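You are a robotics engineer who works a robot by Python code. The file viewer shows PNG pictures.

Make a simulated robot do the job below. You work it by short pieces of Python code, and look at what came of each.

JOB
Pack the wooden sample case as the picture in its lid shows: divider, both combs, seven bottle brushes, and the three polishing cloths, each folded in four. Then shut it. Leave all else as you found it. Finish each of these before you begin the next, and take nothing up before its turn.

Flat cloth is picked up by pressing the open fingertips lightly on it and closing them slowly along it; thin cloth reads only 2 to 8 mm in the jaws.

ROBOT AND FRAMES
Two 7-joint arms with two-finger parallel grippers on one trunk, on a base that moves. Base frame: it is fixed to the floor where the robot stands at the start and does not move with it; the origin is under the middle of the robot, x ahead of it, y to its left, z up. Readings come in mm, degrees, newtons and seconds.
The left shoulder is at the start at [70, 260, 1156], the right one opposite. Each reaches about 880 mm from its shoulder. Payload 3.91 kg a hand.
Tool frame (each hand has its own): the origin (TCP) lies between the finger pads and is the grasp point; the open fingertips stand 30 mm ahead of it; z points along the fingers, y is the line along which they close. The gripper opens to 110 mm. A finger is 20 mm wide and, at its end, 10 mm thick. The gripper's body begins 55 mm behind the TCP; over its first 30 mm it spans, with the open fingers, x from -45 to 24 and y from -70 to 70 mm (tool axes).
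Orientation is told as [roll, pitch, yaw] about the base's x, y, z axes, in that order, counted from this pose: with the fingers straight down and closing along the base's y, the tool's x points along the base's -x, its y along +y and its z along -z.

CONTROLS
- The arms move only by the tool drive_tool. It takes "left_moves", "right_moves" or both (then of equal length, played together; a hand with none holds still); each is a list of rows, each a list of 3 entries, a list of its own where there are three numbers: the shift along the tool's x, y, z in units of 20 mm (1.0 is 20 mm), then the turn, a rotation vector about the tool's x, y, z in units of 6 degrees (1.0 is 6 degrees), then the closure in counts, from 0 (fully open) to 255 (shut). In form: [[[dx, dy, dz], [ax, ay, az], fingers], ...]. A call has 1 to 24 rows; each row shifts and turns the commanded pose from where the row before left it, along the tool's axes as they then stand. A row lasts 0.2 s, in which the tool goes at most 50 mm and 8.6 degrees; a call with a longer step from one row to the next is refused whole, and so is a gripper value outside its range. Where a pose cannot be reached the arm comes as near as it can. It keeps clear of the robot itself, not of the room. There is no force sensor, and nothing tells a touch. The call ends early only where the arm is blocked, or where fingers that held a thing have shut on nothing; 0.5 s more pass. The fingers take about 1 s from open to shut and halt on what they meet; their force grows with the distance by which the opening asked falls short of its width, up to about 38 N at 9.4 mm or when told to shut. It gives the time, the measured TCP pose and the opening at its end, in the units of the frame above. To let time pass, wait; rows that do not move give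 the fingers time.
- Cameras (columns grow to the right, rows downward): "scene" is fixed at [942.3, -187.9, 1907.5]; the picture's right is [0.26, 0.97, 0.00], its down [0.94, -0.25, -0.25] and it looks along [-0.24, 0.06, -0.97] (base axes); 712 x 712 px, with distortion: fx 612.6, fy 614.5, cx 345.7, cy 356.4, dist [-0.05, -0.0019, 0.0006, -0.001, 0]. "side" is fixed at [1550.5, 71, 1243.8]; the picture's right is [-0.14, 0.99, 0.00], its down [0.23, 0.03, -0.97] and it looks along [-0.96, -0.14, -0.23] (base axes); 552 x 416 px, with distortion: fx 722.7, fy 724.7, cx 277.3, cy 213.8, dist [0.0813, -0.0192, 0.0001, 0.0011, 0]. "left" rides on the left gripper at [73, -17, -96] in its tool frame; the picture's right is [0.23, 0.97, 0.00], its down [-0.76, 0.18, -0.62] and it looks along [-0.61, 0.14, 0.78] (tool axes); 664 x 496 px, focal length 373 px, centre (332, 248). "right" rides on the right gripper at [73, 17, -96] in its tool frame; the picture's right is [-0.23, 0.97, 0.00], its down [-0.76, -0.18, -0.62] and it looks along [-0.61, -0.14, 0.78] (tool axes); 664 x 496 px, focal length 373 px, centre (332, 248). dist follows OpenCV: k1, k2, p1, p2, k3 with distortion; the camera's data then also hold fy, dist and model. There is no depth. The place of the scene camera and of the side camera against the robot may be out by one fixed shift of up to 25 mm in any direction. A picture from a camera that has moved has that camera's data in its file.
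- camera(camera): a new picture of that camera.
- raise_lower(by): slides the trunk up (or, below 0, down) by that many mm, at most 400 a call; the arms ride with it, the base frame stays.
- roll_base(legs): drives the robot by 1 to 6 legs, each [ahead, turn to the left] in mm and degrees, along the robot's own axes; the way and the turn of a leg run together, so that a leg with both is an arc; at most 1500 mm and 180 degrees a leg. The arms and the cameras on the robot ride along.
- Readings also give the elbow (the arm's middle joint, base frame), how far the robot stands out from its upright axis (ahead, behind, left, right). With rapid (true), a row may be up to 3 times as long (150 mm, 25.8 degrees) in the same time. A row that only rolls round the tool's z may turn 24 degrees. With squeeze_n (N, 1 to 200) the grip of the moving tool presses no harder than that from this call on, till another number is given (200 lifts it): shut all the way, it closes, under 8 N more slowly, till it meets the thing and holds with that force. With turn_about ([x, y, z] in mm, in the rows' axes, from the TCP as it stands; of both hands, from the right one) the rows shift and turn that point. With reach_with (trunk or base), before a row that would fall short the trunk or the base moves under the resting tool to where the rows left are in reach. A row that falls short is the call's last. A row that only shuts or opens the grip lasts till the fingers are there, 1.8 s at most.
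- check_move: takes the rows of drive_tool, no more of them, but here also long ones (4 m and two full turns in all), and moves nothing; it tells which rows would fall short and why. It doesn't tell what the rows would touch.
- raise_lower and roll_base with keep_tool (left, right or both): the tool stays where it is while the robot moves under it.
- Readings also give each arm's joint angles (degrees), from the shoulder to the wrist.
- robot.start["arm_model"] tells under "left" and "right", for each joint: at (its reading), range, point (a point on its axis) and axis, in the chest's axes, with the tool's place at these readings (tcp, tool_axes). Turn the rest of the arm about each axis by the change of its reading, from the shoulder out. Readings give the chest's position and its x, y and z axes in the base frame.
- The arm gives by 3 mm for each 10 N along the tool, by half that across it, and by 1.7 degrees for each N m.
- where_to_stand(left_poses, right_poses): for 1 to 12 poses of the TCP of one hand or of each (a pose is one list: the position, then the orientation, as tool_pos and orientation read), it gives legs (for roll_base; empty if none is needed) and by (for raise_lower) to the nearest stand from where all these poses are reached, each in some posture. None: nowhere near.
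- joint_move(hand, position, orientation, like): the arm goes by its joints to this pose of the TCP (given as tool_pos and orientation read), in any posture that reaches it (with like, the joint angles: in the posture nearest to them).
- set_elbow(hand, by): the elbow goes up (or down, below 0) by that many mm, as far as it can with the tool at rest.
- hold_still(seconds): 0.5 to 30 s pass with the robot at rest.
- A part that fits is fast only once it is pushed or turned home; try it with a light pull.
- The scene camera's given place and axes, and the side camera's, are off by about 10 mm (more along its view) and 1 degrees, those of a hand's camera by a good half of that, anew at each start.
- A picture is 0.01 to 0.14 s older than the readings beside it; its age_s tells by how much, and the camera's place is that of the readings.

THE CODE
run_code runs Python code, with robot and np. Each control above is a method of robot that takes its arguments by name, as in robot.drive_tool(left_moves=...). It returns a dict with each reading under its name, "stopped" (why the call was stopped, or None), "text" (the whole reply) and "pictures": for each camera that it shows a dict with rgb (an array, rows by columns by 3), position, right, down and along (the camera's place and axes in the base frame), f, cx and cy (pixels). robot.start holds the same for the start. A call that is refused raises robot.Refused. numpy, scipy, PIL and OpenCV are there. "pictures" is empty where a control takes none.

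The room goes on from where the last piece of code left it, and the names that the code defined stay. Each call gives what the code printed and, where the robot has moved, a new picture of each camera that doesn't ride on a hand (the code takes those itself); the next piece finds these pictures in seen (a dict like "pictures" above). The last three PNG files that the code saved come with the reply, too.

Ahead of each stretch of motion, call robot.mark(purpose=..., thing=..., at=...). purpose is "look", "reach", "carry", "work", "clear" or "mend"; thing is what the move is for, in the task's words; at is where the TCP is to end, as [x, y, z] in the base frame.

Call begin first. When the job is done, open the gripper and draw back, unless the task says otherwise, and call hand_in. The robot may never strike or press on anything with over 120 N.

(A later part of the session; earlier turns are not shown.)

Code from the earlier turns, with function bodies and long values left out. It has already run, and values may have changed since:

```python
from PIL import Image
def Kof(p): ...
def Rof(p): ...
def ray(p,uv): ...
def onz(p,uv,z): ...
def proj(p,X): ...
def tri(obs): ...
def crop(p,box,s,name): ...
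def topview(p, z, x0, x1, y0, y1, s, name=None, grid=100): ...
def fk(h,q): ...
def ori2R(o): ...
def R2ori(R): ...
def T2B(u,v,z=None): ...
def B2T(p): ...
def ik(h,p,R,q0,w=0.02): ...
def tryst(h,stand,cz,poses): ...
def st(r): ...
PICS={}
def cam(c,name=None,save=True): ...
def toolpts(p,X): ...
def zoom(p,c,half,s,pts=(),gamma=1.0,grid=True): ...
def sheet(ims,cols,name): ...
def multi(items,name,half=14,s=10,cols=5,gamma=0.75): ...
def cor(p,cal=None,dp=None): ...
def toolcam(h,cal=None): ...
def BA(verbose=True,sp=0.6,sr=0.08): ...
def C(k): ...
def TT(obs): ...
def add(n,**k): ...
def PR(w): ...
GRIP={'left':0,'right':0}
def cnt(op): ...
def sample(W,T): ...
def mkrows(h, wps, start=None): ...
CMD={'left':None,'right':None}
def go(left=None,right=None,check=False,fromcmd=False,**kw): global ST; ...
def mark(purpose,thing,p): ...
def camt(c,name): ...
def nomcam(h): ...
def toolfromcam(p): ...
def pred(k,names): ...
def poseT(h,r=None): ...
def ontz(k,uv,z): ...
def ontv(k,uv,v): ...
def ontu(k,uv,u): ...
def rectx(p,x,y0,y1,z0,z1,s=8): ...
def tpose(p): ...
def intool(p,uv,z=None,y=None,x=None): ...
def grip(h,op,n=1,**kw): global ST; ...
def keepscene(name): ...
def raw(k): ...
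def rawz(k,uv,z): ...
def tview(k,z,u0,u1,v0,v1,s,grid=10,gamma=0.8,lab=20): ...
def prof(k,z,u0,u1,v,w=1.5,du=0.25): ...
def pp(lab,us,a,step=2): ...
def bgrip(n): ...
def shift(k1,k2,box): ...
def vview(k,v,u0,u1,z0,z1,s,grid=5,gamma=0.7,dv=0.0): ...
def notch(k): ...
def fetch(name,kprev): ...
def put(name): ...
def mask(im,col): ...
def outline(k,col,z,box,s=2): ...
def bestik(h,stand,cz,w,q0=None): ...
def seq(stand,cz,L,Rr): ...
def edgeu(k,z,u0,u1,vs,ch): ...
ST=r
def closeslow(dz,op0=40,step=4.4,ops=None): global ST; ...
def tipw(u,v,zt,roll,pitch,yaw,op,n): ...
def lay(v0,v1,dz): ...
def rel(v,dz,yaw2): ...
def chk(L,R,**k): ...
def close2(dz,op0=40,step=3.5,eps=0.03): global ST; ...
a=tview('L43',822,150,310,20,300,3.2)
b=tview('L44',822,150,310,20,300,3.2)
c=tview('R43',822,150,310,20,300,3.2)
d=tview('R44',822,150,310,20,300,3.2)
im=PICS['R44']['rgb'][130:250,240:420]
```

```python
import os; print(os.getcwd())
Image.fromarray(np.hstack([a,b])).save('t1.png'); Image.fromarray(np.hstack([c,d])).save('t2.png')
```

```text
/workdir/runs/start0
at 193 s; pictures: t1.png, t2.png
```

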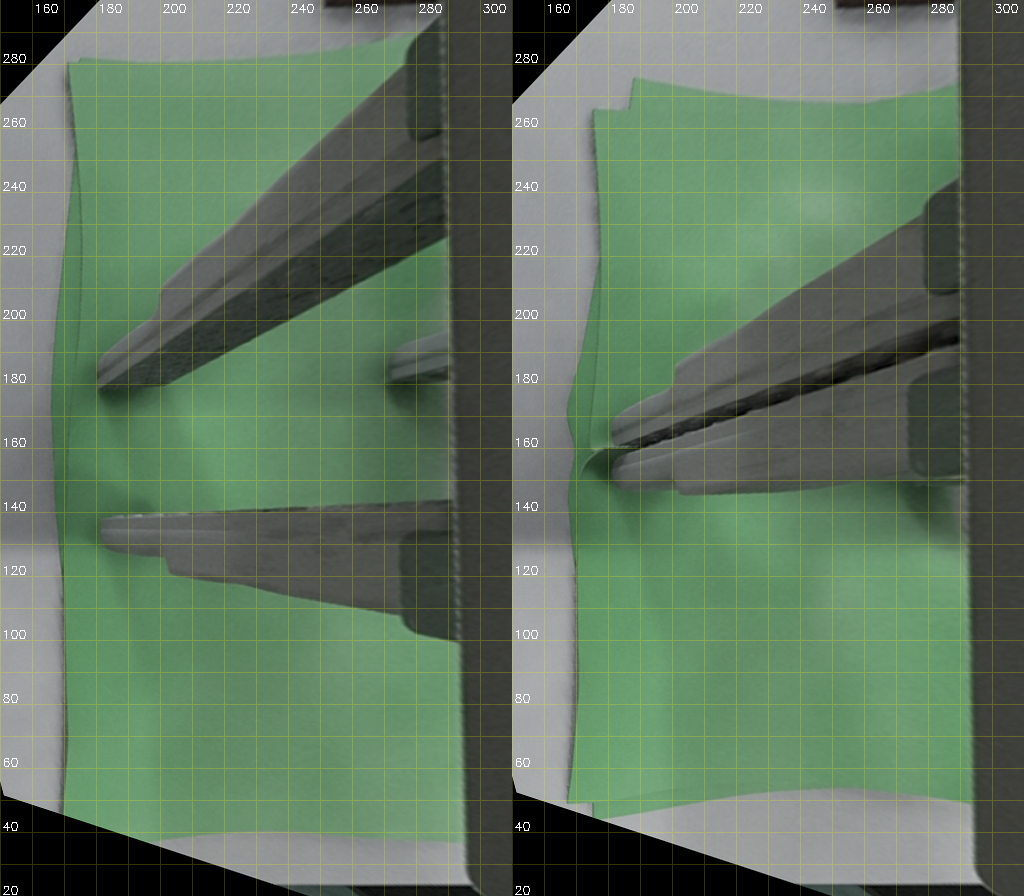

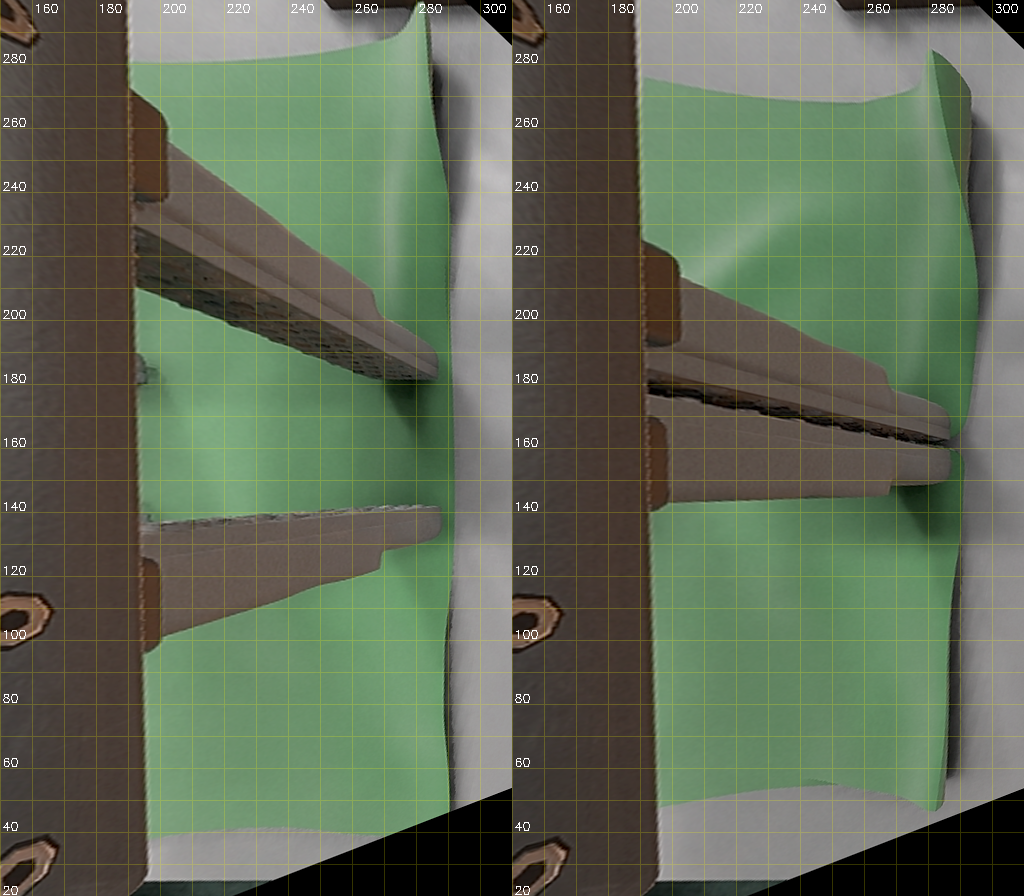

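```python
print(CMD)
for du,pt in ((7,-7),(7,-10),(8,-11),(8,-12)):
    L=[tipw(189.5+du*0.5,158.7,825,0,(pt-7)/2,1.5,0,2),tipw(189.5+du,158.7,821.0,0,pt,1.5,0,3)]
    print(du,pt,chk(L,None)[:300])
```

```text
{'left': array([185.8, 158.6, 850.2,   0. ,  -7. ,   1.5]), 'right': array([ 281.2,  161.6,  850. ,    0. ,   -7. , -178.5])}
7 -7 every row is in reach
7 -10 every row is in reach
8 -11 every row is in reach
8 -12 every row is in reach
at 193 s; pictures: scene, side
```

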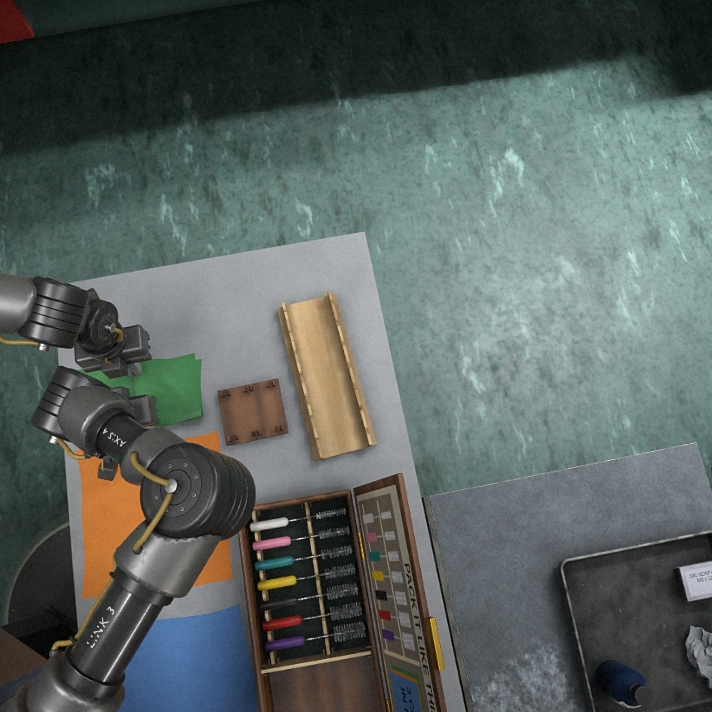

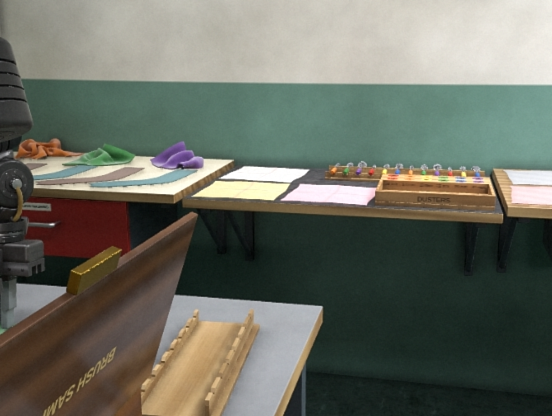

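```python
L=[tipw(192.5,158.7,829,0,-8.5,1.5,0,3),tipw(198,158.7,828,0,-10,1.5,0,2)]
mark('mend','green polishing cloth',L[-1])
go(left=L,fromcmd=True)
pl=camt('left','L45')
Image.fromarray(np.hstack([tview('L44',820,150,310,20,300,3.2),tview('L45',820,150,310,20,300,3.2)])).save('t1.png')
```

```text
left_moves 5 rows, max step 3.8 0.8
left at [193.2 158.4 857.5   0.1  -9.8   1.5] err [ 0.4 -0.1  0.   0.1  0.2  0. ] open 1.8 q [98.0, 1.0, -114.0, 78.0, -63.0, 22.0, 29.0]
stopped None t 193.9 chest z 1154.5
L45 cam in tool [73.33, -18.41, -96.02] age 0.037
at 194 s; pictures: scene, side, L45.png, t1.png
```

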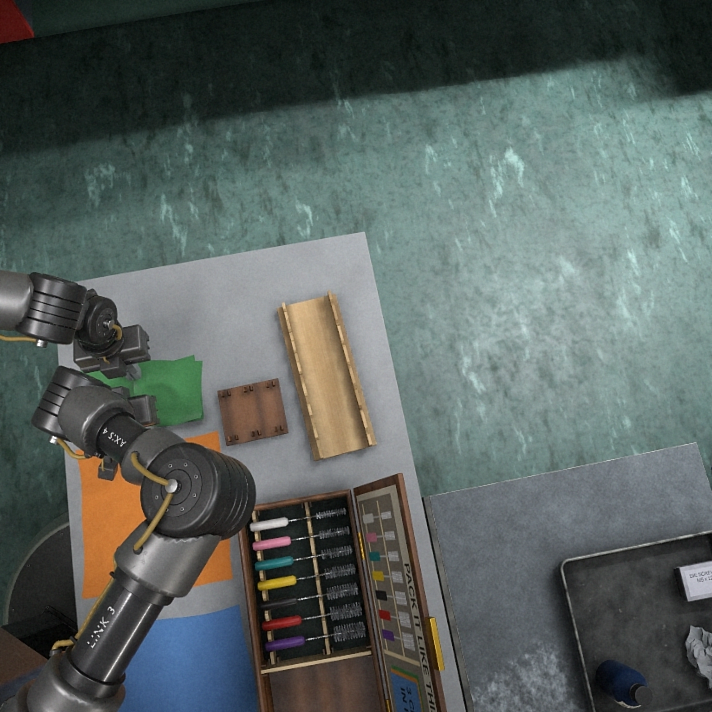

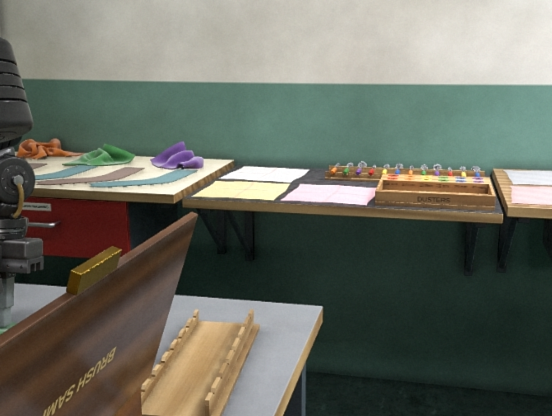

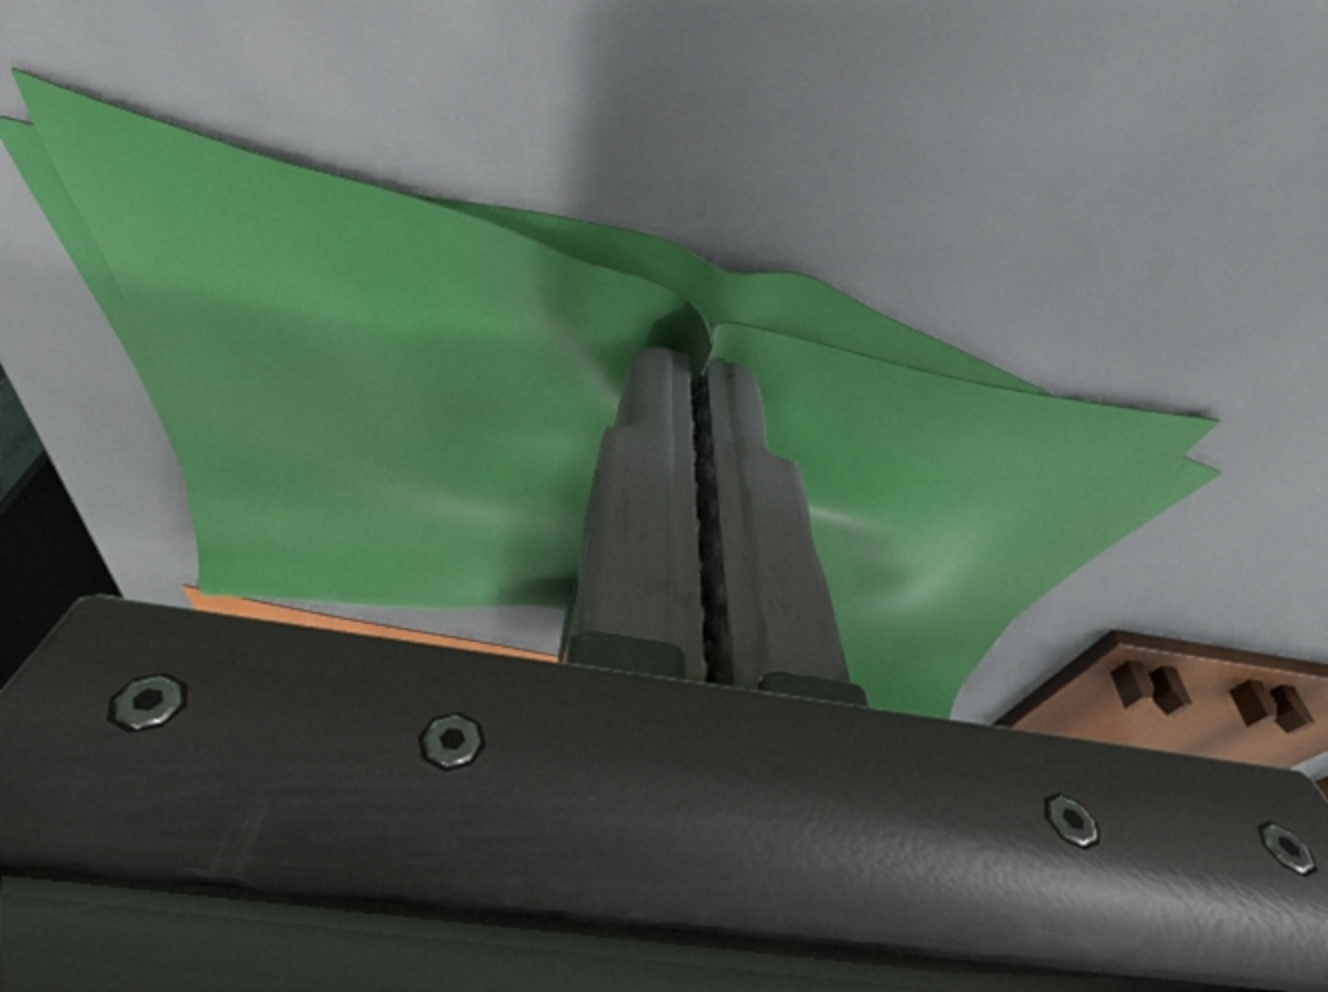

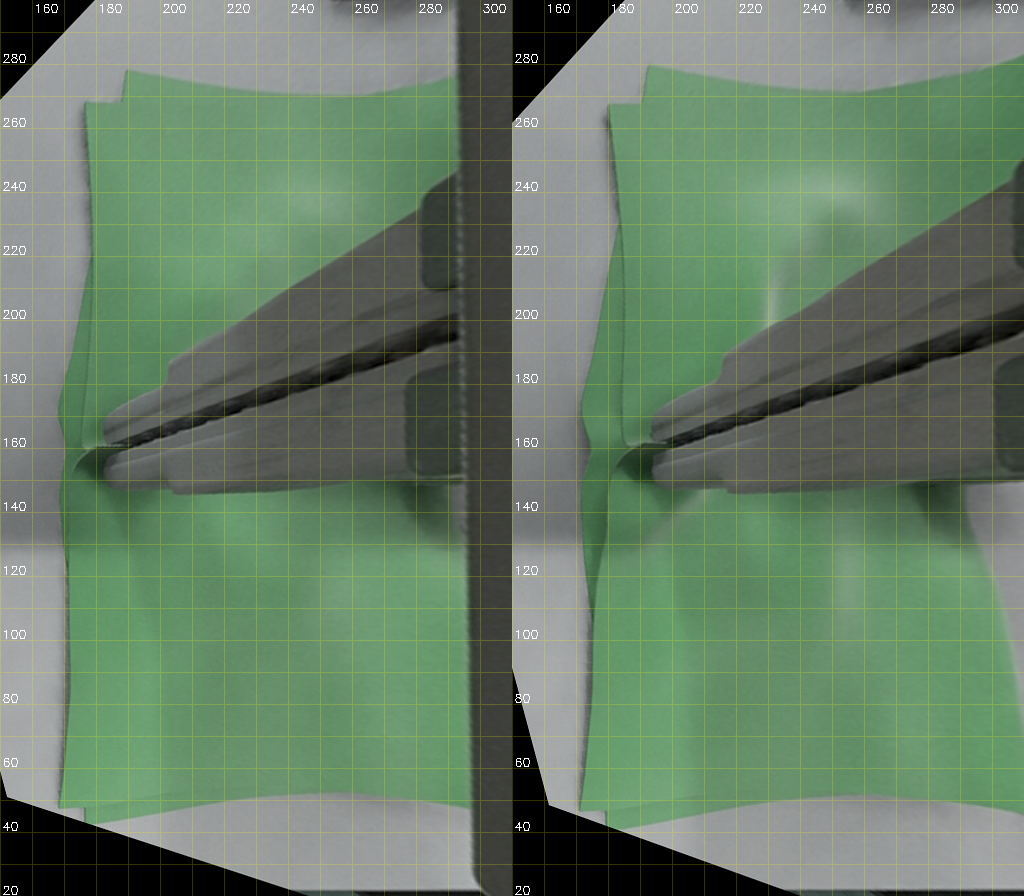

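```python
L=[tipw(198.5,158.7,822.0,0,-10,1.5,0,2),tipw(198.5,158.7,821.9,0,-10,1.5,42,6),tipw(198.5,158.7,822.1,0,-10,1.5,42,1),tipw(196,158.7,832,0,-9.5,1.5,42,2),tipw(181,158.7,832,0,-7,1.5,42,3),tipw(179.5,158.7,820.0,0,-7,1.5,42,4)]
mark('mend','green polishing cloth',L[-1])
go(left=L,fromcmd=True)
pl=camt('left','L46')
Image.fromarray(np.hstack([tview('L45',820,150,310,20,300,3.2),tview('L46',820,150,310,20,300,3.2)])).save('t1.png')
```

```text
left_moves 18 rows, max step 6.1 1.1
left at [176.7 159.1 852.   -0.2  -6.9   1.5] err [ 0.8  0.5  2.3 -0.2  0.1  0. ] open 42.2 q [98.0, 1.0, -116.0, 75.0, -64.0, 20.0, 28.0]
stopped None t 197.9 chest z 1154.5
L46 cam in tool [73.32, -18.37, -95.94] age 0.041
at 198 s; pictures: scene, side, L46.png, t1.png
```

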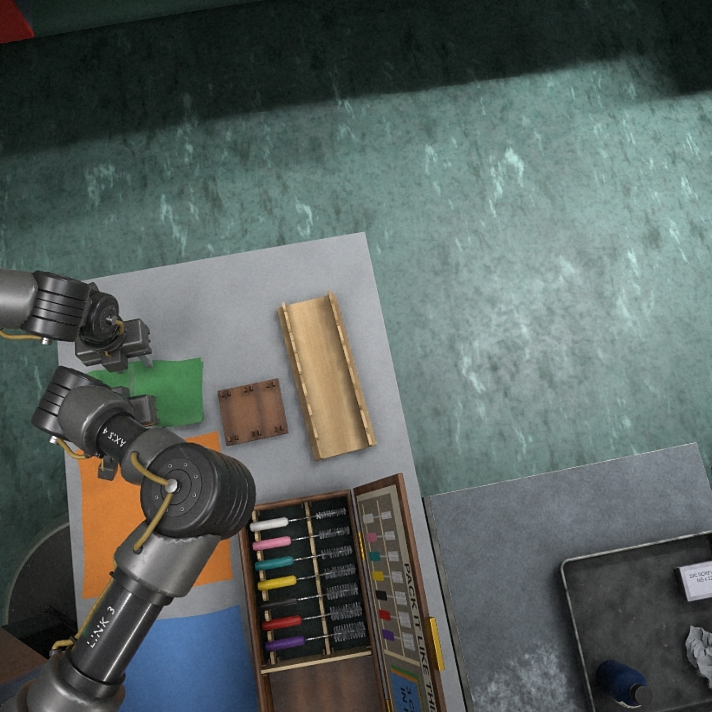

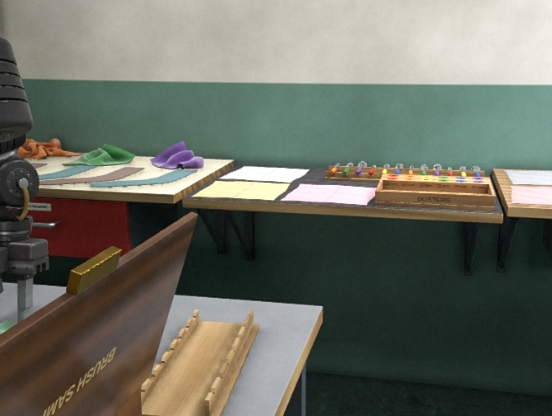

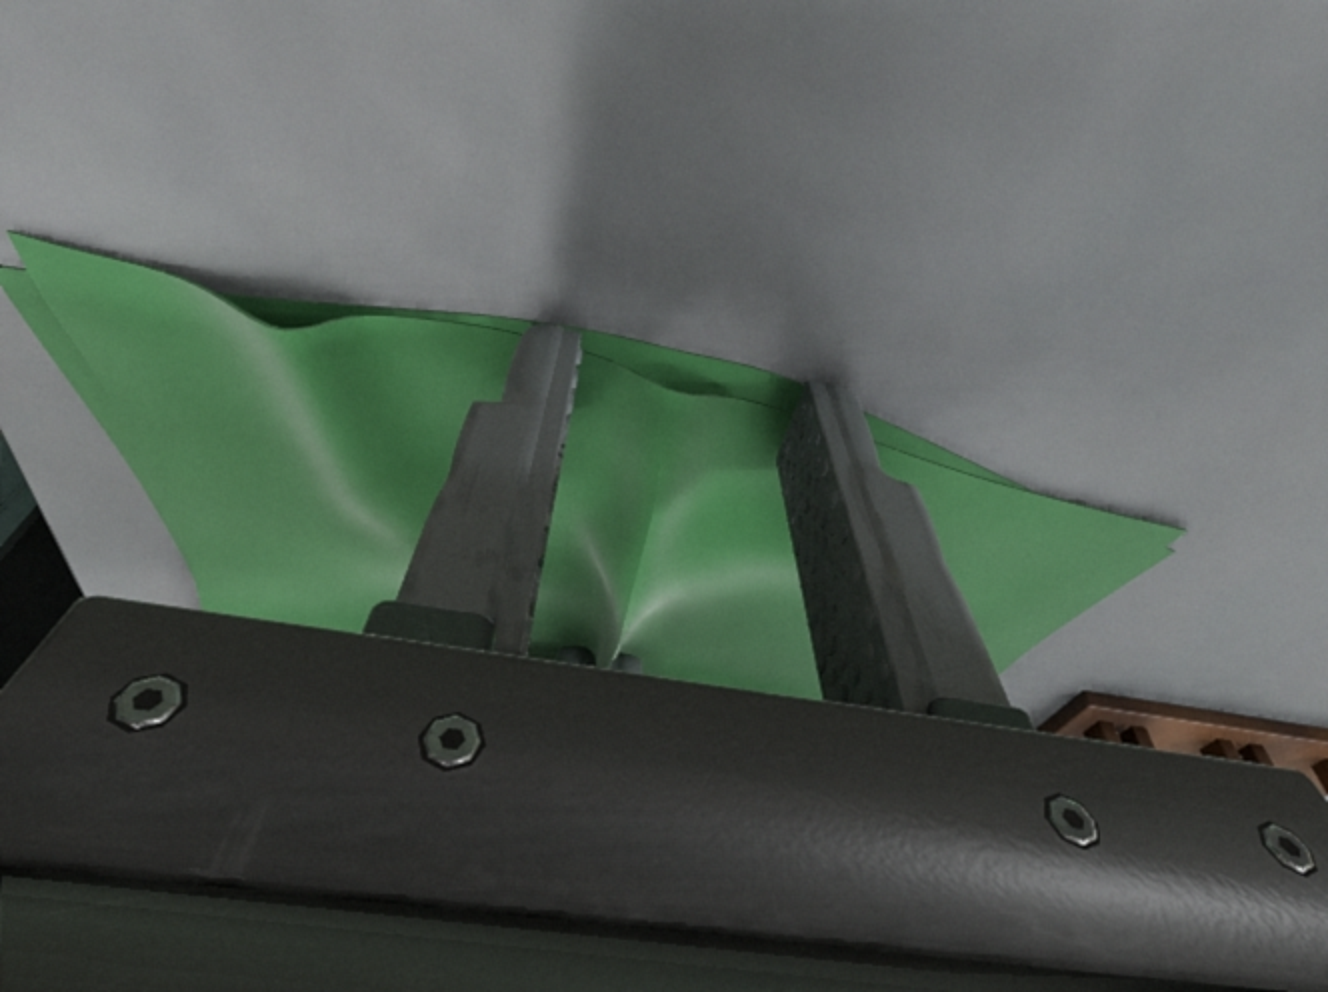

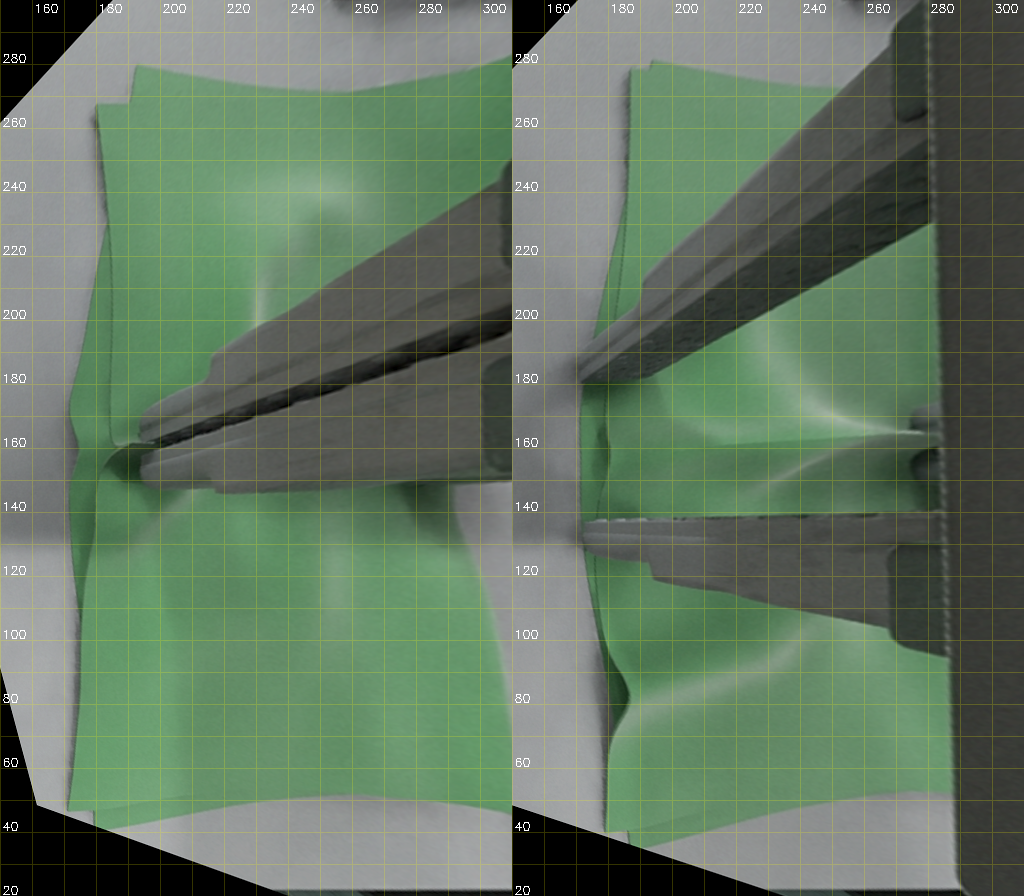

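```python
mark('mend','green polishing cloth',CMD['left'])
close2({'left':0.0},op0=42)
pl=camt('left','L47')
im=PICS['L47']['rgb'][110:230,270:450]; Image.fromarray(im).resize((180*7,120*7),Image.BICUBIC).save('z1.png')
Image.fromarray(np.hstack([tview('L46',820,150,310,20,300,3.2),tview('L47',820,150,310,20,300,3.2)])).save('t1.png')
```

```text
left [177.2 159.4 852.    0.   -6.6   1.5] lag 2.7 open 1.8
None 208.4
L47 cam in tool [73.47, -18.42, -95.88] age 0.052
at 208 s; pictures: scene, side, L47.png, z1.png, t1.png
```

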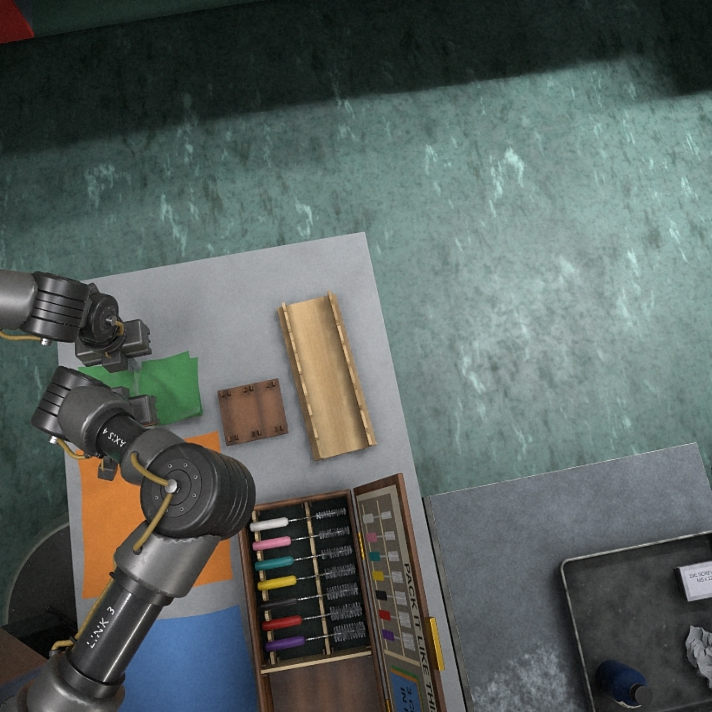

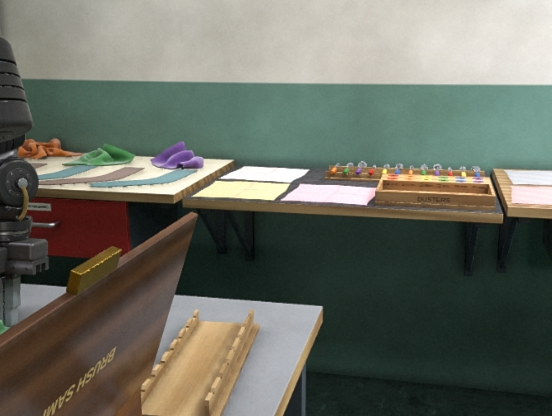

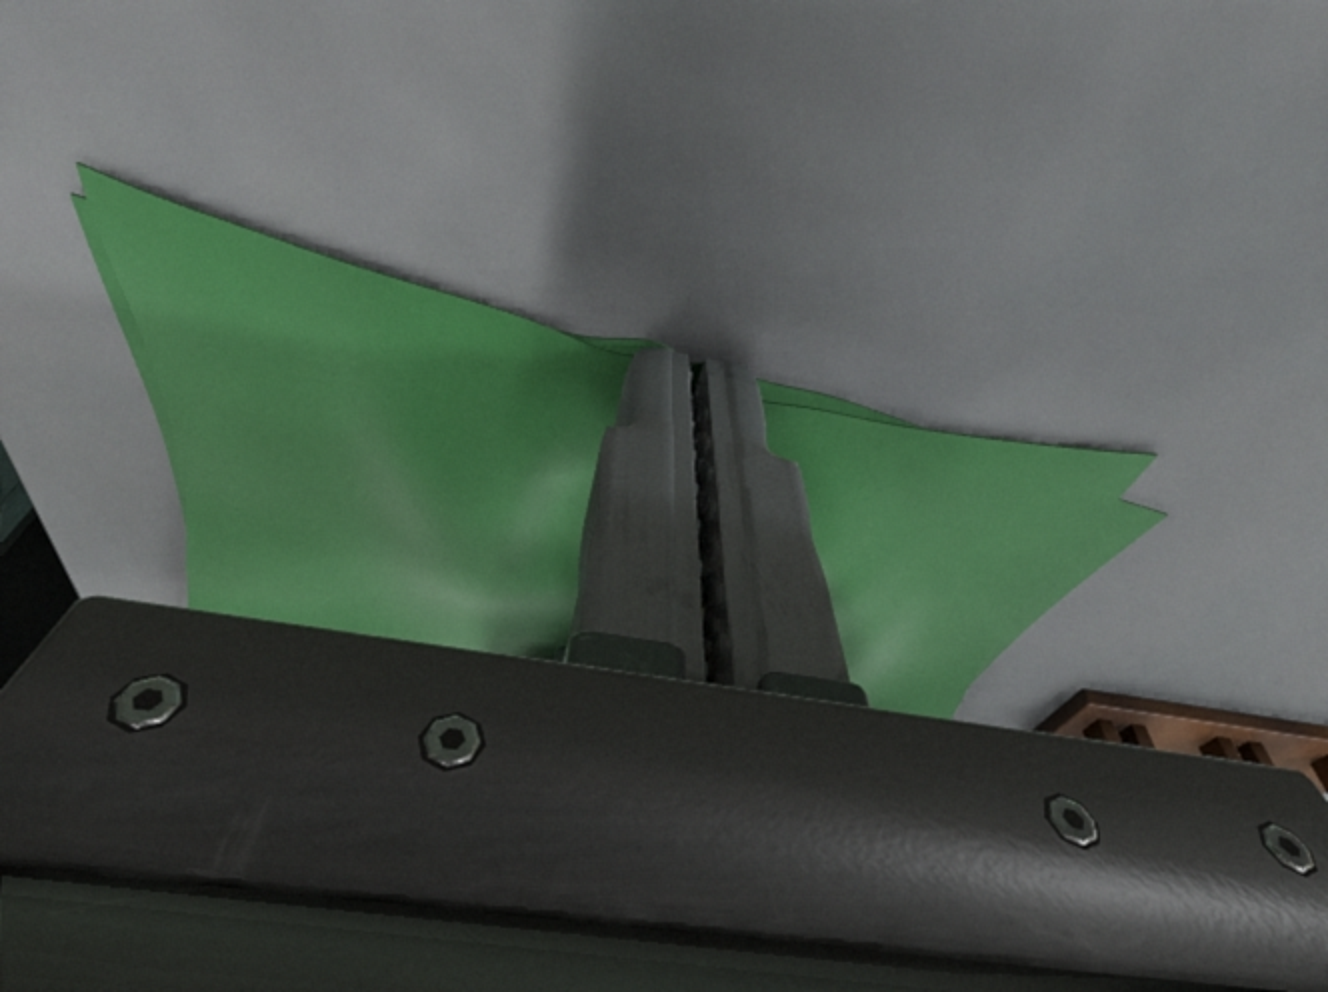

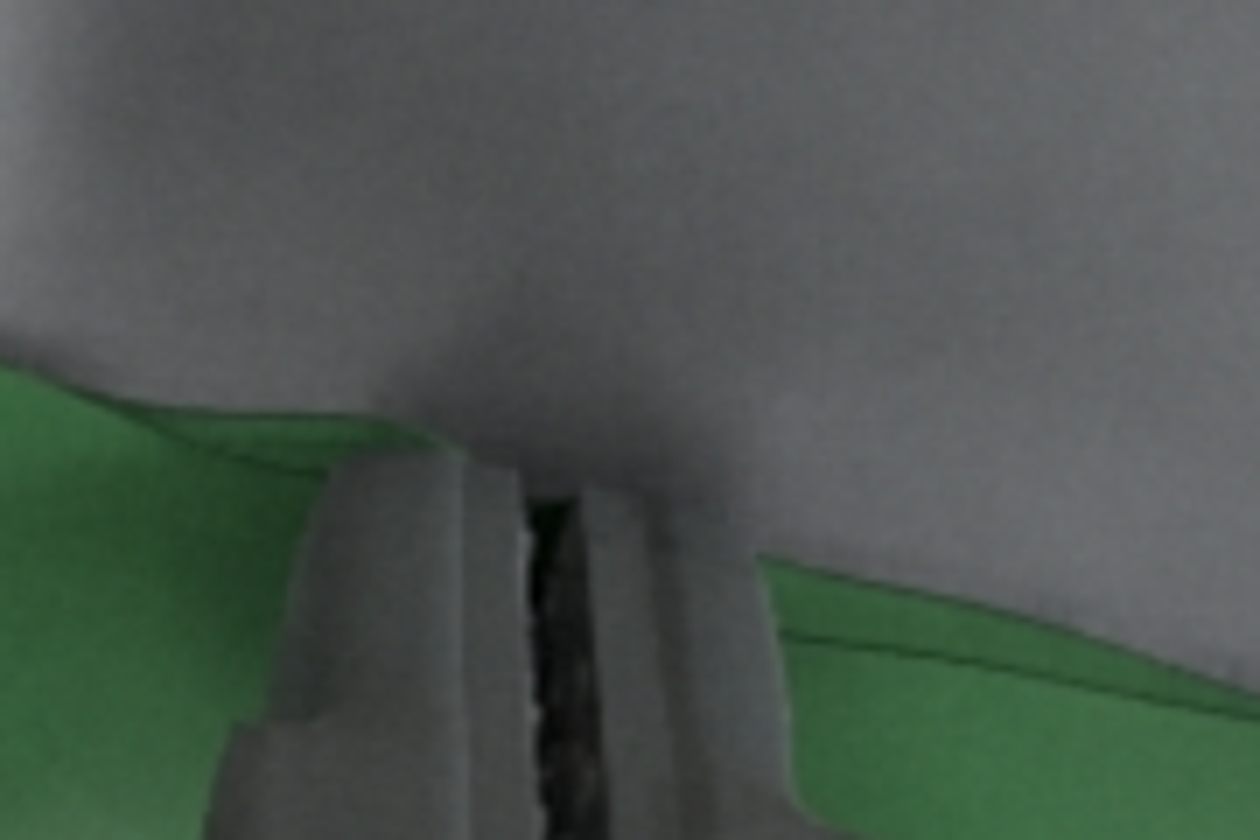

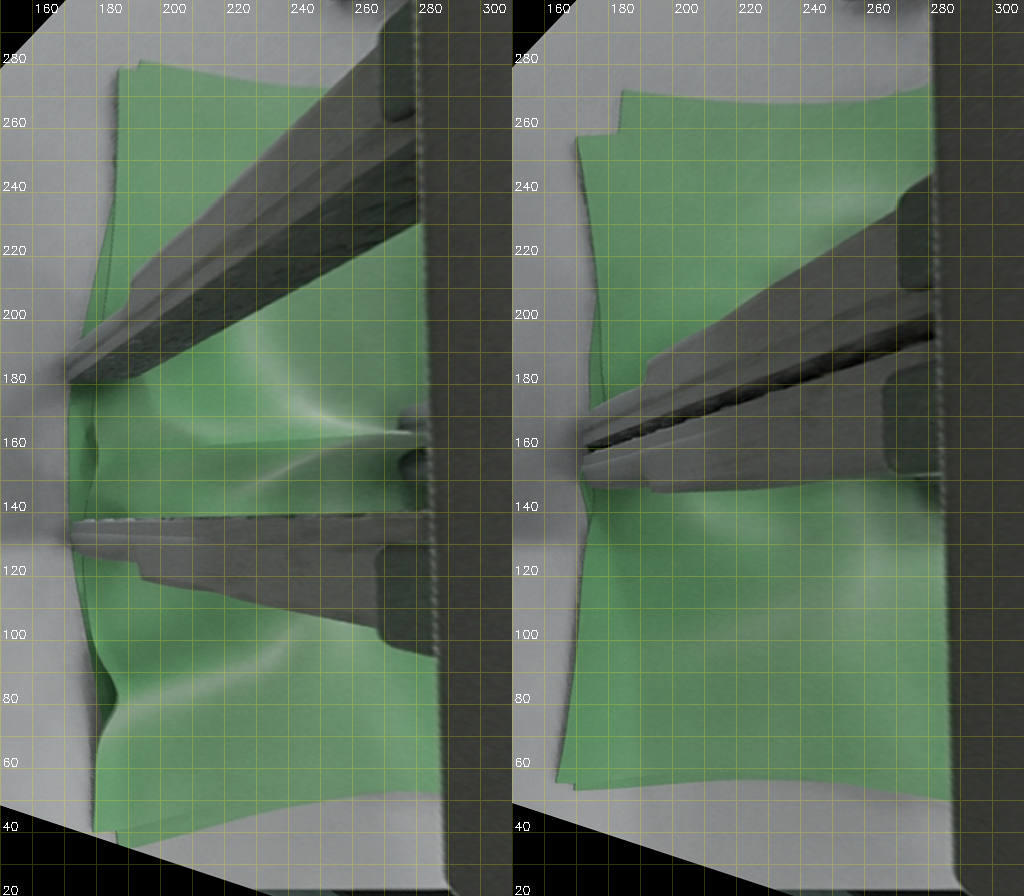

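```python
L=[tipw(180,159,862,0,-7,1.5,0,6)]; R=[tipw(277.5,161.3,862,0,-7,-178.5,0,6)]
mark('work','green polishing cloth',L[-1])
go(left=L,right=R,fromcmd=True)
pl=camt('left','L48'); pr=camt('right','R48')
```

```text
left_moves 6 rows, max step 8.8 0.0
right_moves 6 rows, max step 8.6 0.0
left at [177.1 159.2 892.3  -0.1  -6.7   1.5] err [ 0.8  0.3  0.6 -0.1  0.3  0. ] open 1.8 q [102.0, 1.0, -113.0, 77.0, -67.0, 23.0, 29.0]
right at [ 281.2  161.7  892.    -0.1   -7.  -178.7] err [ 0.1  0.3  0.2 -0.1  0.  -0.2] open 1.8 q [101.0, 8.0, -106.0, 108.0, -70.0, 0.0, 148.0]
stopped None t 209.9 chest z 1154.5
L48 cam in tool [73.62, -18.4, -95.91] age 0.05
R48 cam in tool [71.9, 17.64, -95.51] age 0.025
at 210 s; pictures: scene, side, L48.png, R48.png
```

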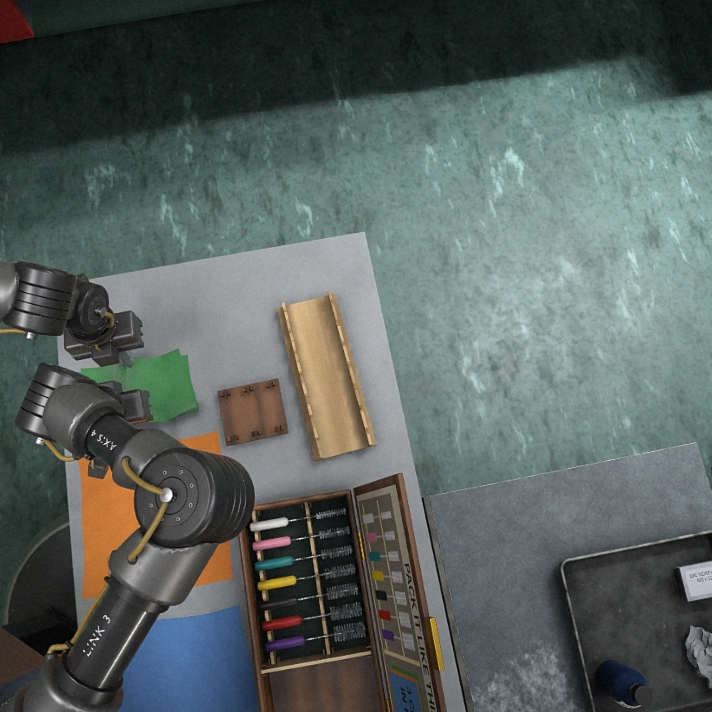

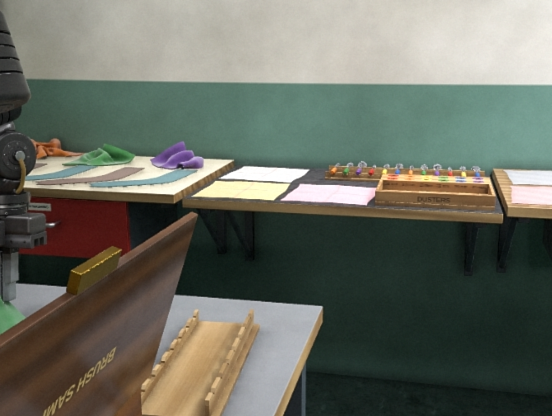

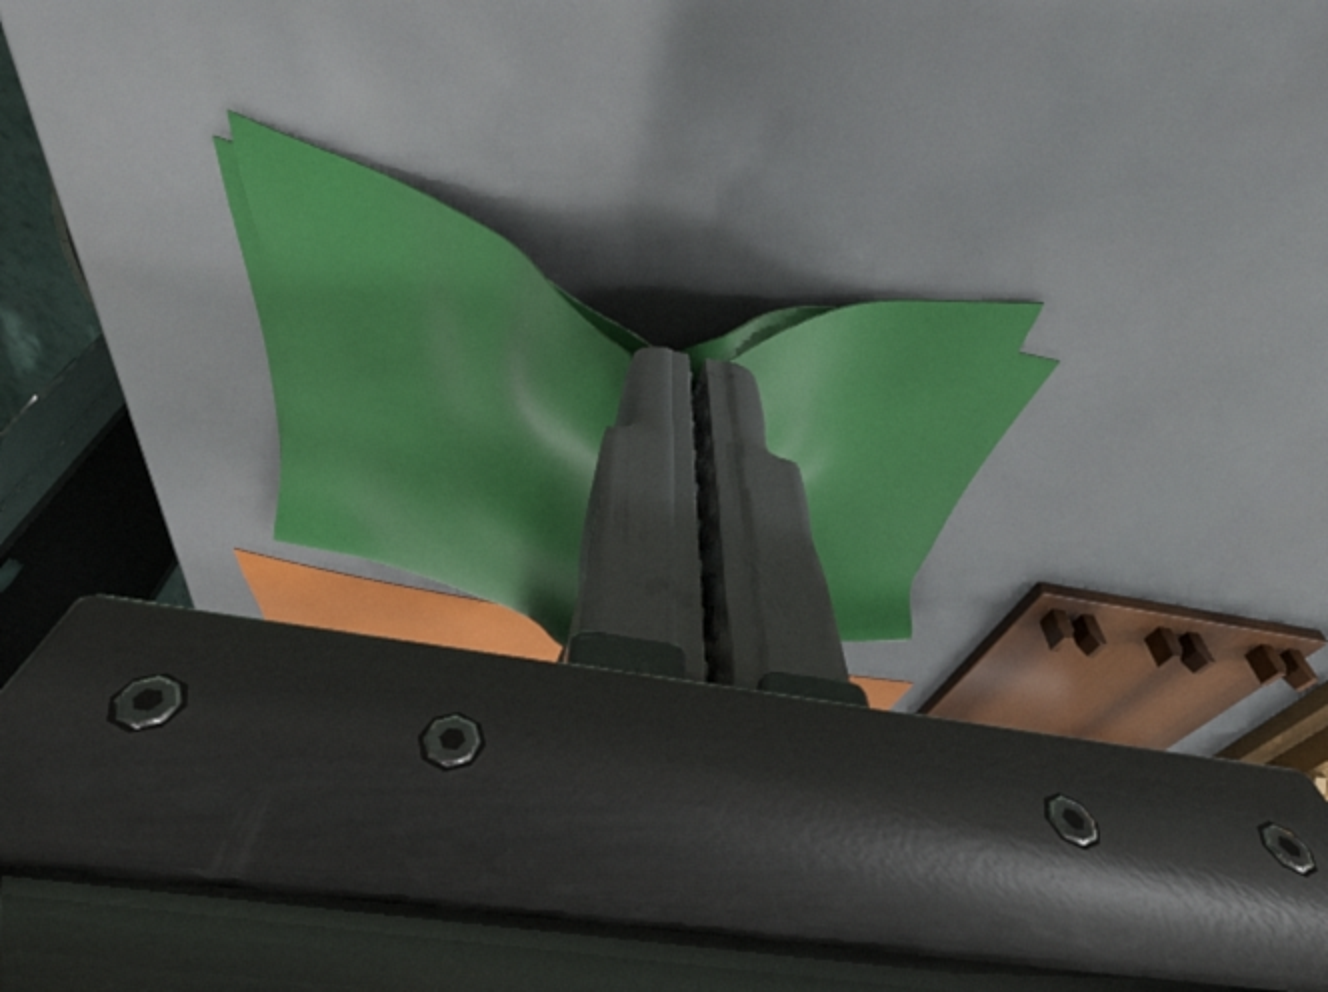

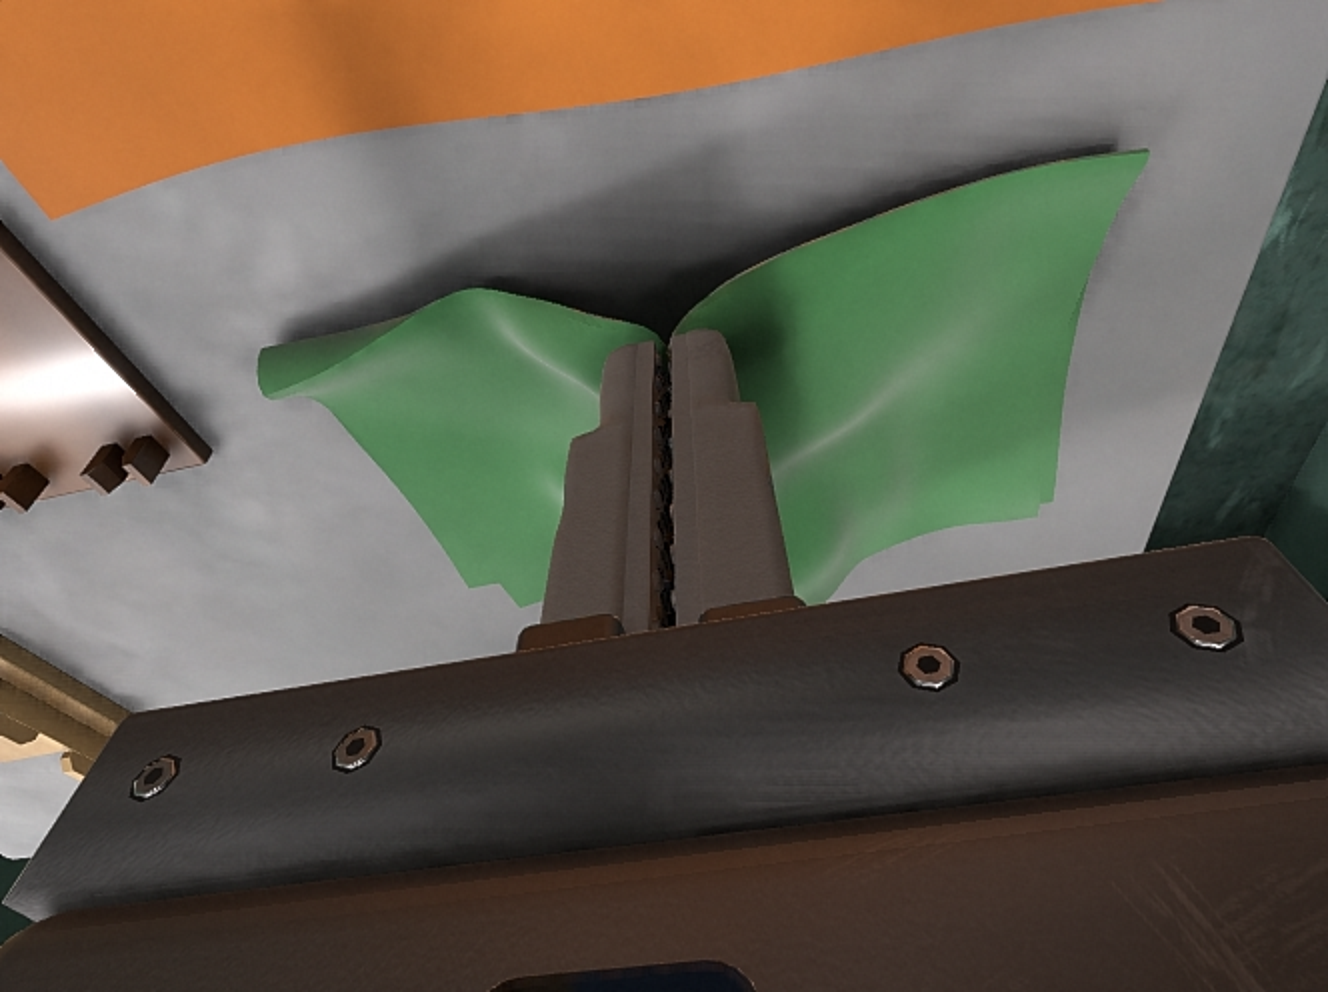

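```python
def tipof(p): return np.array(p[:3])+30*ori2R(p[3:6])[:,2]
def pairwps(start,keys,tl=7):
    # start/keys: (cu,cv,ztip,lean,spacing,phi,opening[,n])
    W=[np.array(start,float)]; T=[0]
    for k in keys: W.append(np.array(k[:7],float)); T.append(T[-1]+k[7])
    S=sample(W,T); L=[];R=[]
    for cu,cv,z,ro,s,ph,op in S[1:]:
        d=np.array([np.cos(np.radians(ph)),np.sin(np.radians(ph))])*s/2; op=max(op,0)
        L.append(tipw(cu-d[0],cv-d[1],z,ro,-tl,ph,op,1)); R.append(tipw(cu+d[0],cv+d[1],z,-ro,-tl,ph-180,op,1))
    return L,R
def pairnow(op=0):
    a,b=tipof(CMD['left']),tipof(CMD['right']); c=(a+b)/2; d=b-a
    return [c[0],c[1],c[2],CMD['left'][3],np.hypot(d[0],d[1]),np.degrees(np.arctan2(d[1],d[0])),op]
P0=pairnow(); print(np.round(P0,1))
L,R=pairwps(P0,[(P0[0],P0[1],945,0,P0[4],P0[5],0,7),(P0[0]-8,P0[1]+8,1010,0,P0[4],35,0,8),(P0[0]-16,P0[1]+14,1052,0,P0[4],68.6,0,8)])
print(chk(L,R))
```

```text
[228.8 160.2 862.    0.   97.5   1.4   0. ]
every row is in reach
at 210 s; pictures: scene, side
```

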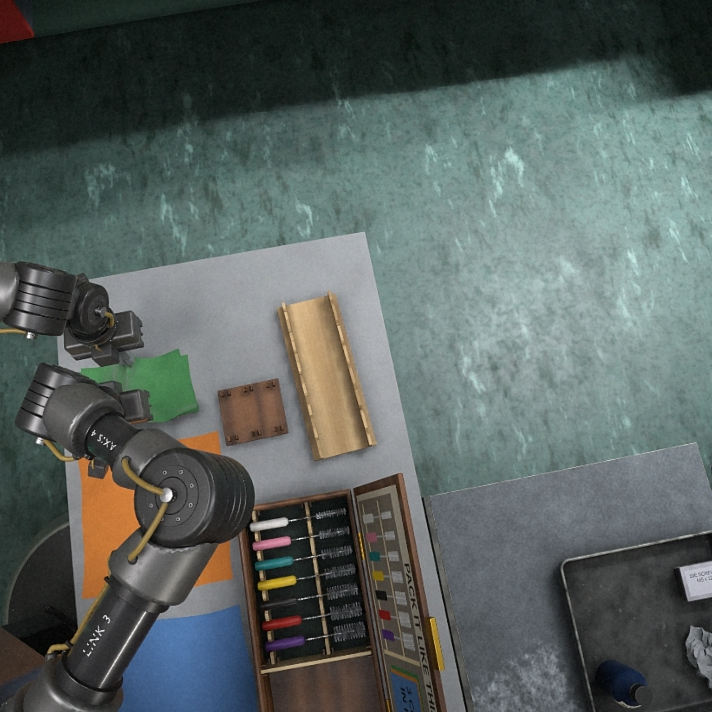

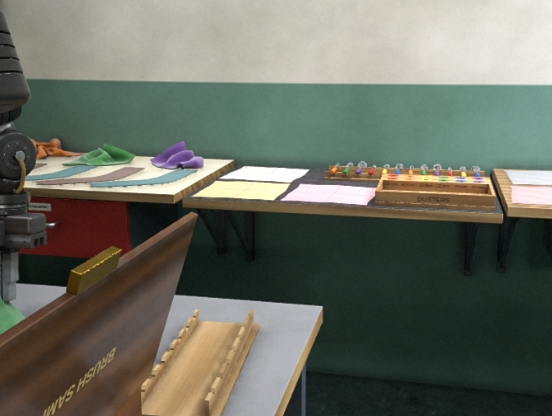

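```python
L,R=pairwps(P0,[(P0[0],P0[1],918,0,95.5,P0[5],0,6)])
mark('work','green polishing cloth',L[-1])
go(left=L,right=R,fromcmd=True)
pl=camt('left','L49'); pr=camt('right','R49')
```

```text
left_moves 6 rows, max step 11.6 0.1
right_moves 6 rows, max step 11.6 0.1
left at [178.2 159.5 948.8   0.   -6.7   1.5] err [0.9 0.6 1.1 0.  0.3 0.1] open 1.8 q [108.0, 2.0, -112.0, 78.0, -69.0, 28.0, 29.0]
right at [ 279.9  160.6  948.8   -0.2   -7.1 -178.6] err [-0.2 -0.7  1.  -0.2 -0.1  0. ] open 1.8 q [110.0, 8.0, -106.0, 109.0, -68.0, 8.0, 150.0]
stopped None t 211.6 chest z 1154.8
L49 cam in tool [73.65, -18.14, -95.75] age 0.042
R49 cam in tool [71.63, 17.13, -95.24] age 0.05
at 212 s; pictures: scene, side, L49.png, R49.png
```

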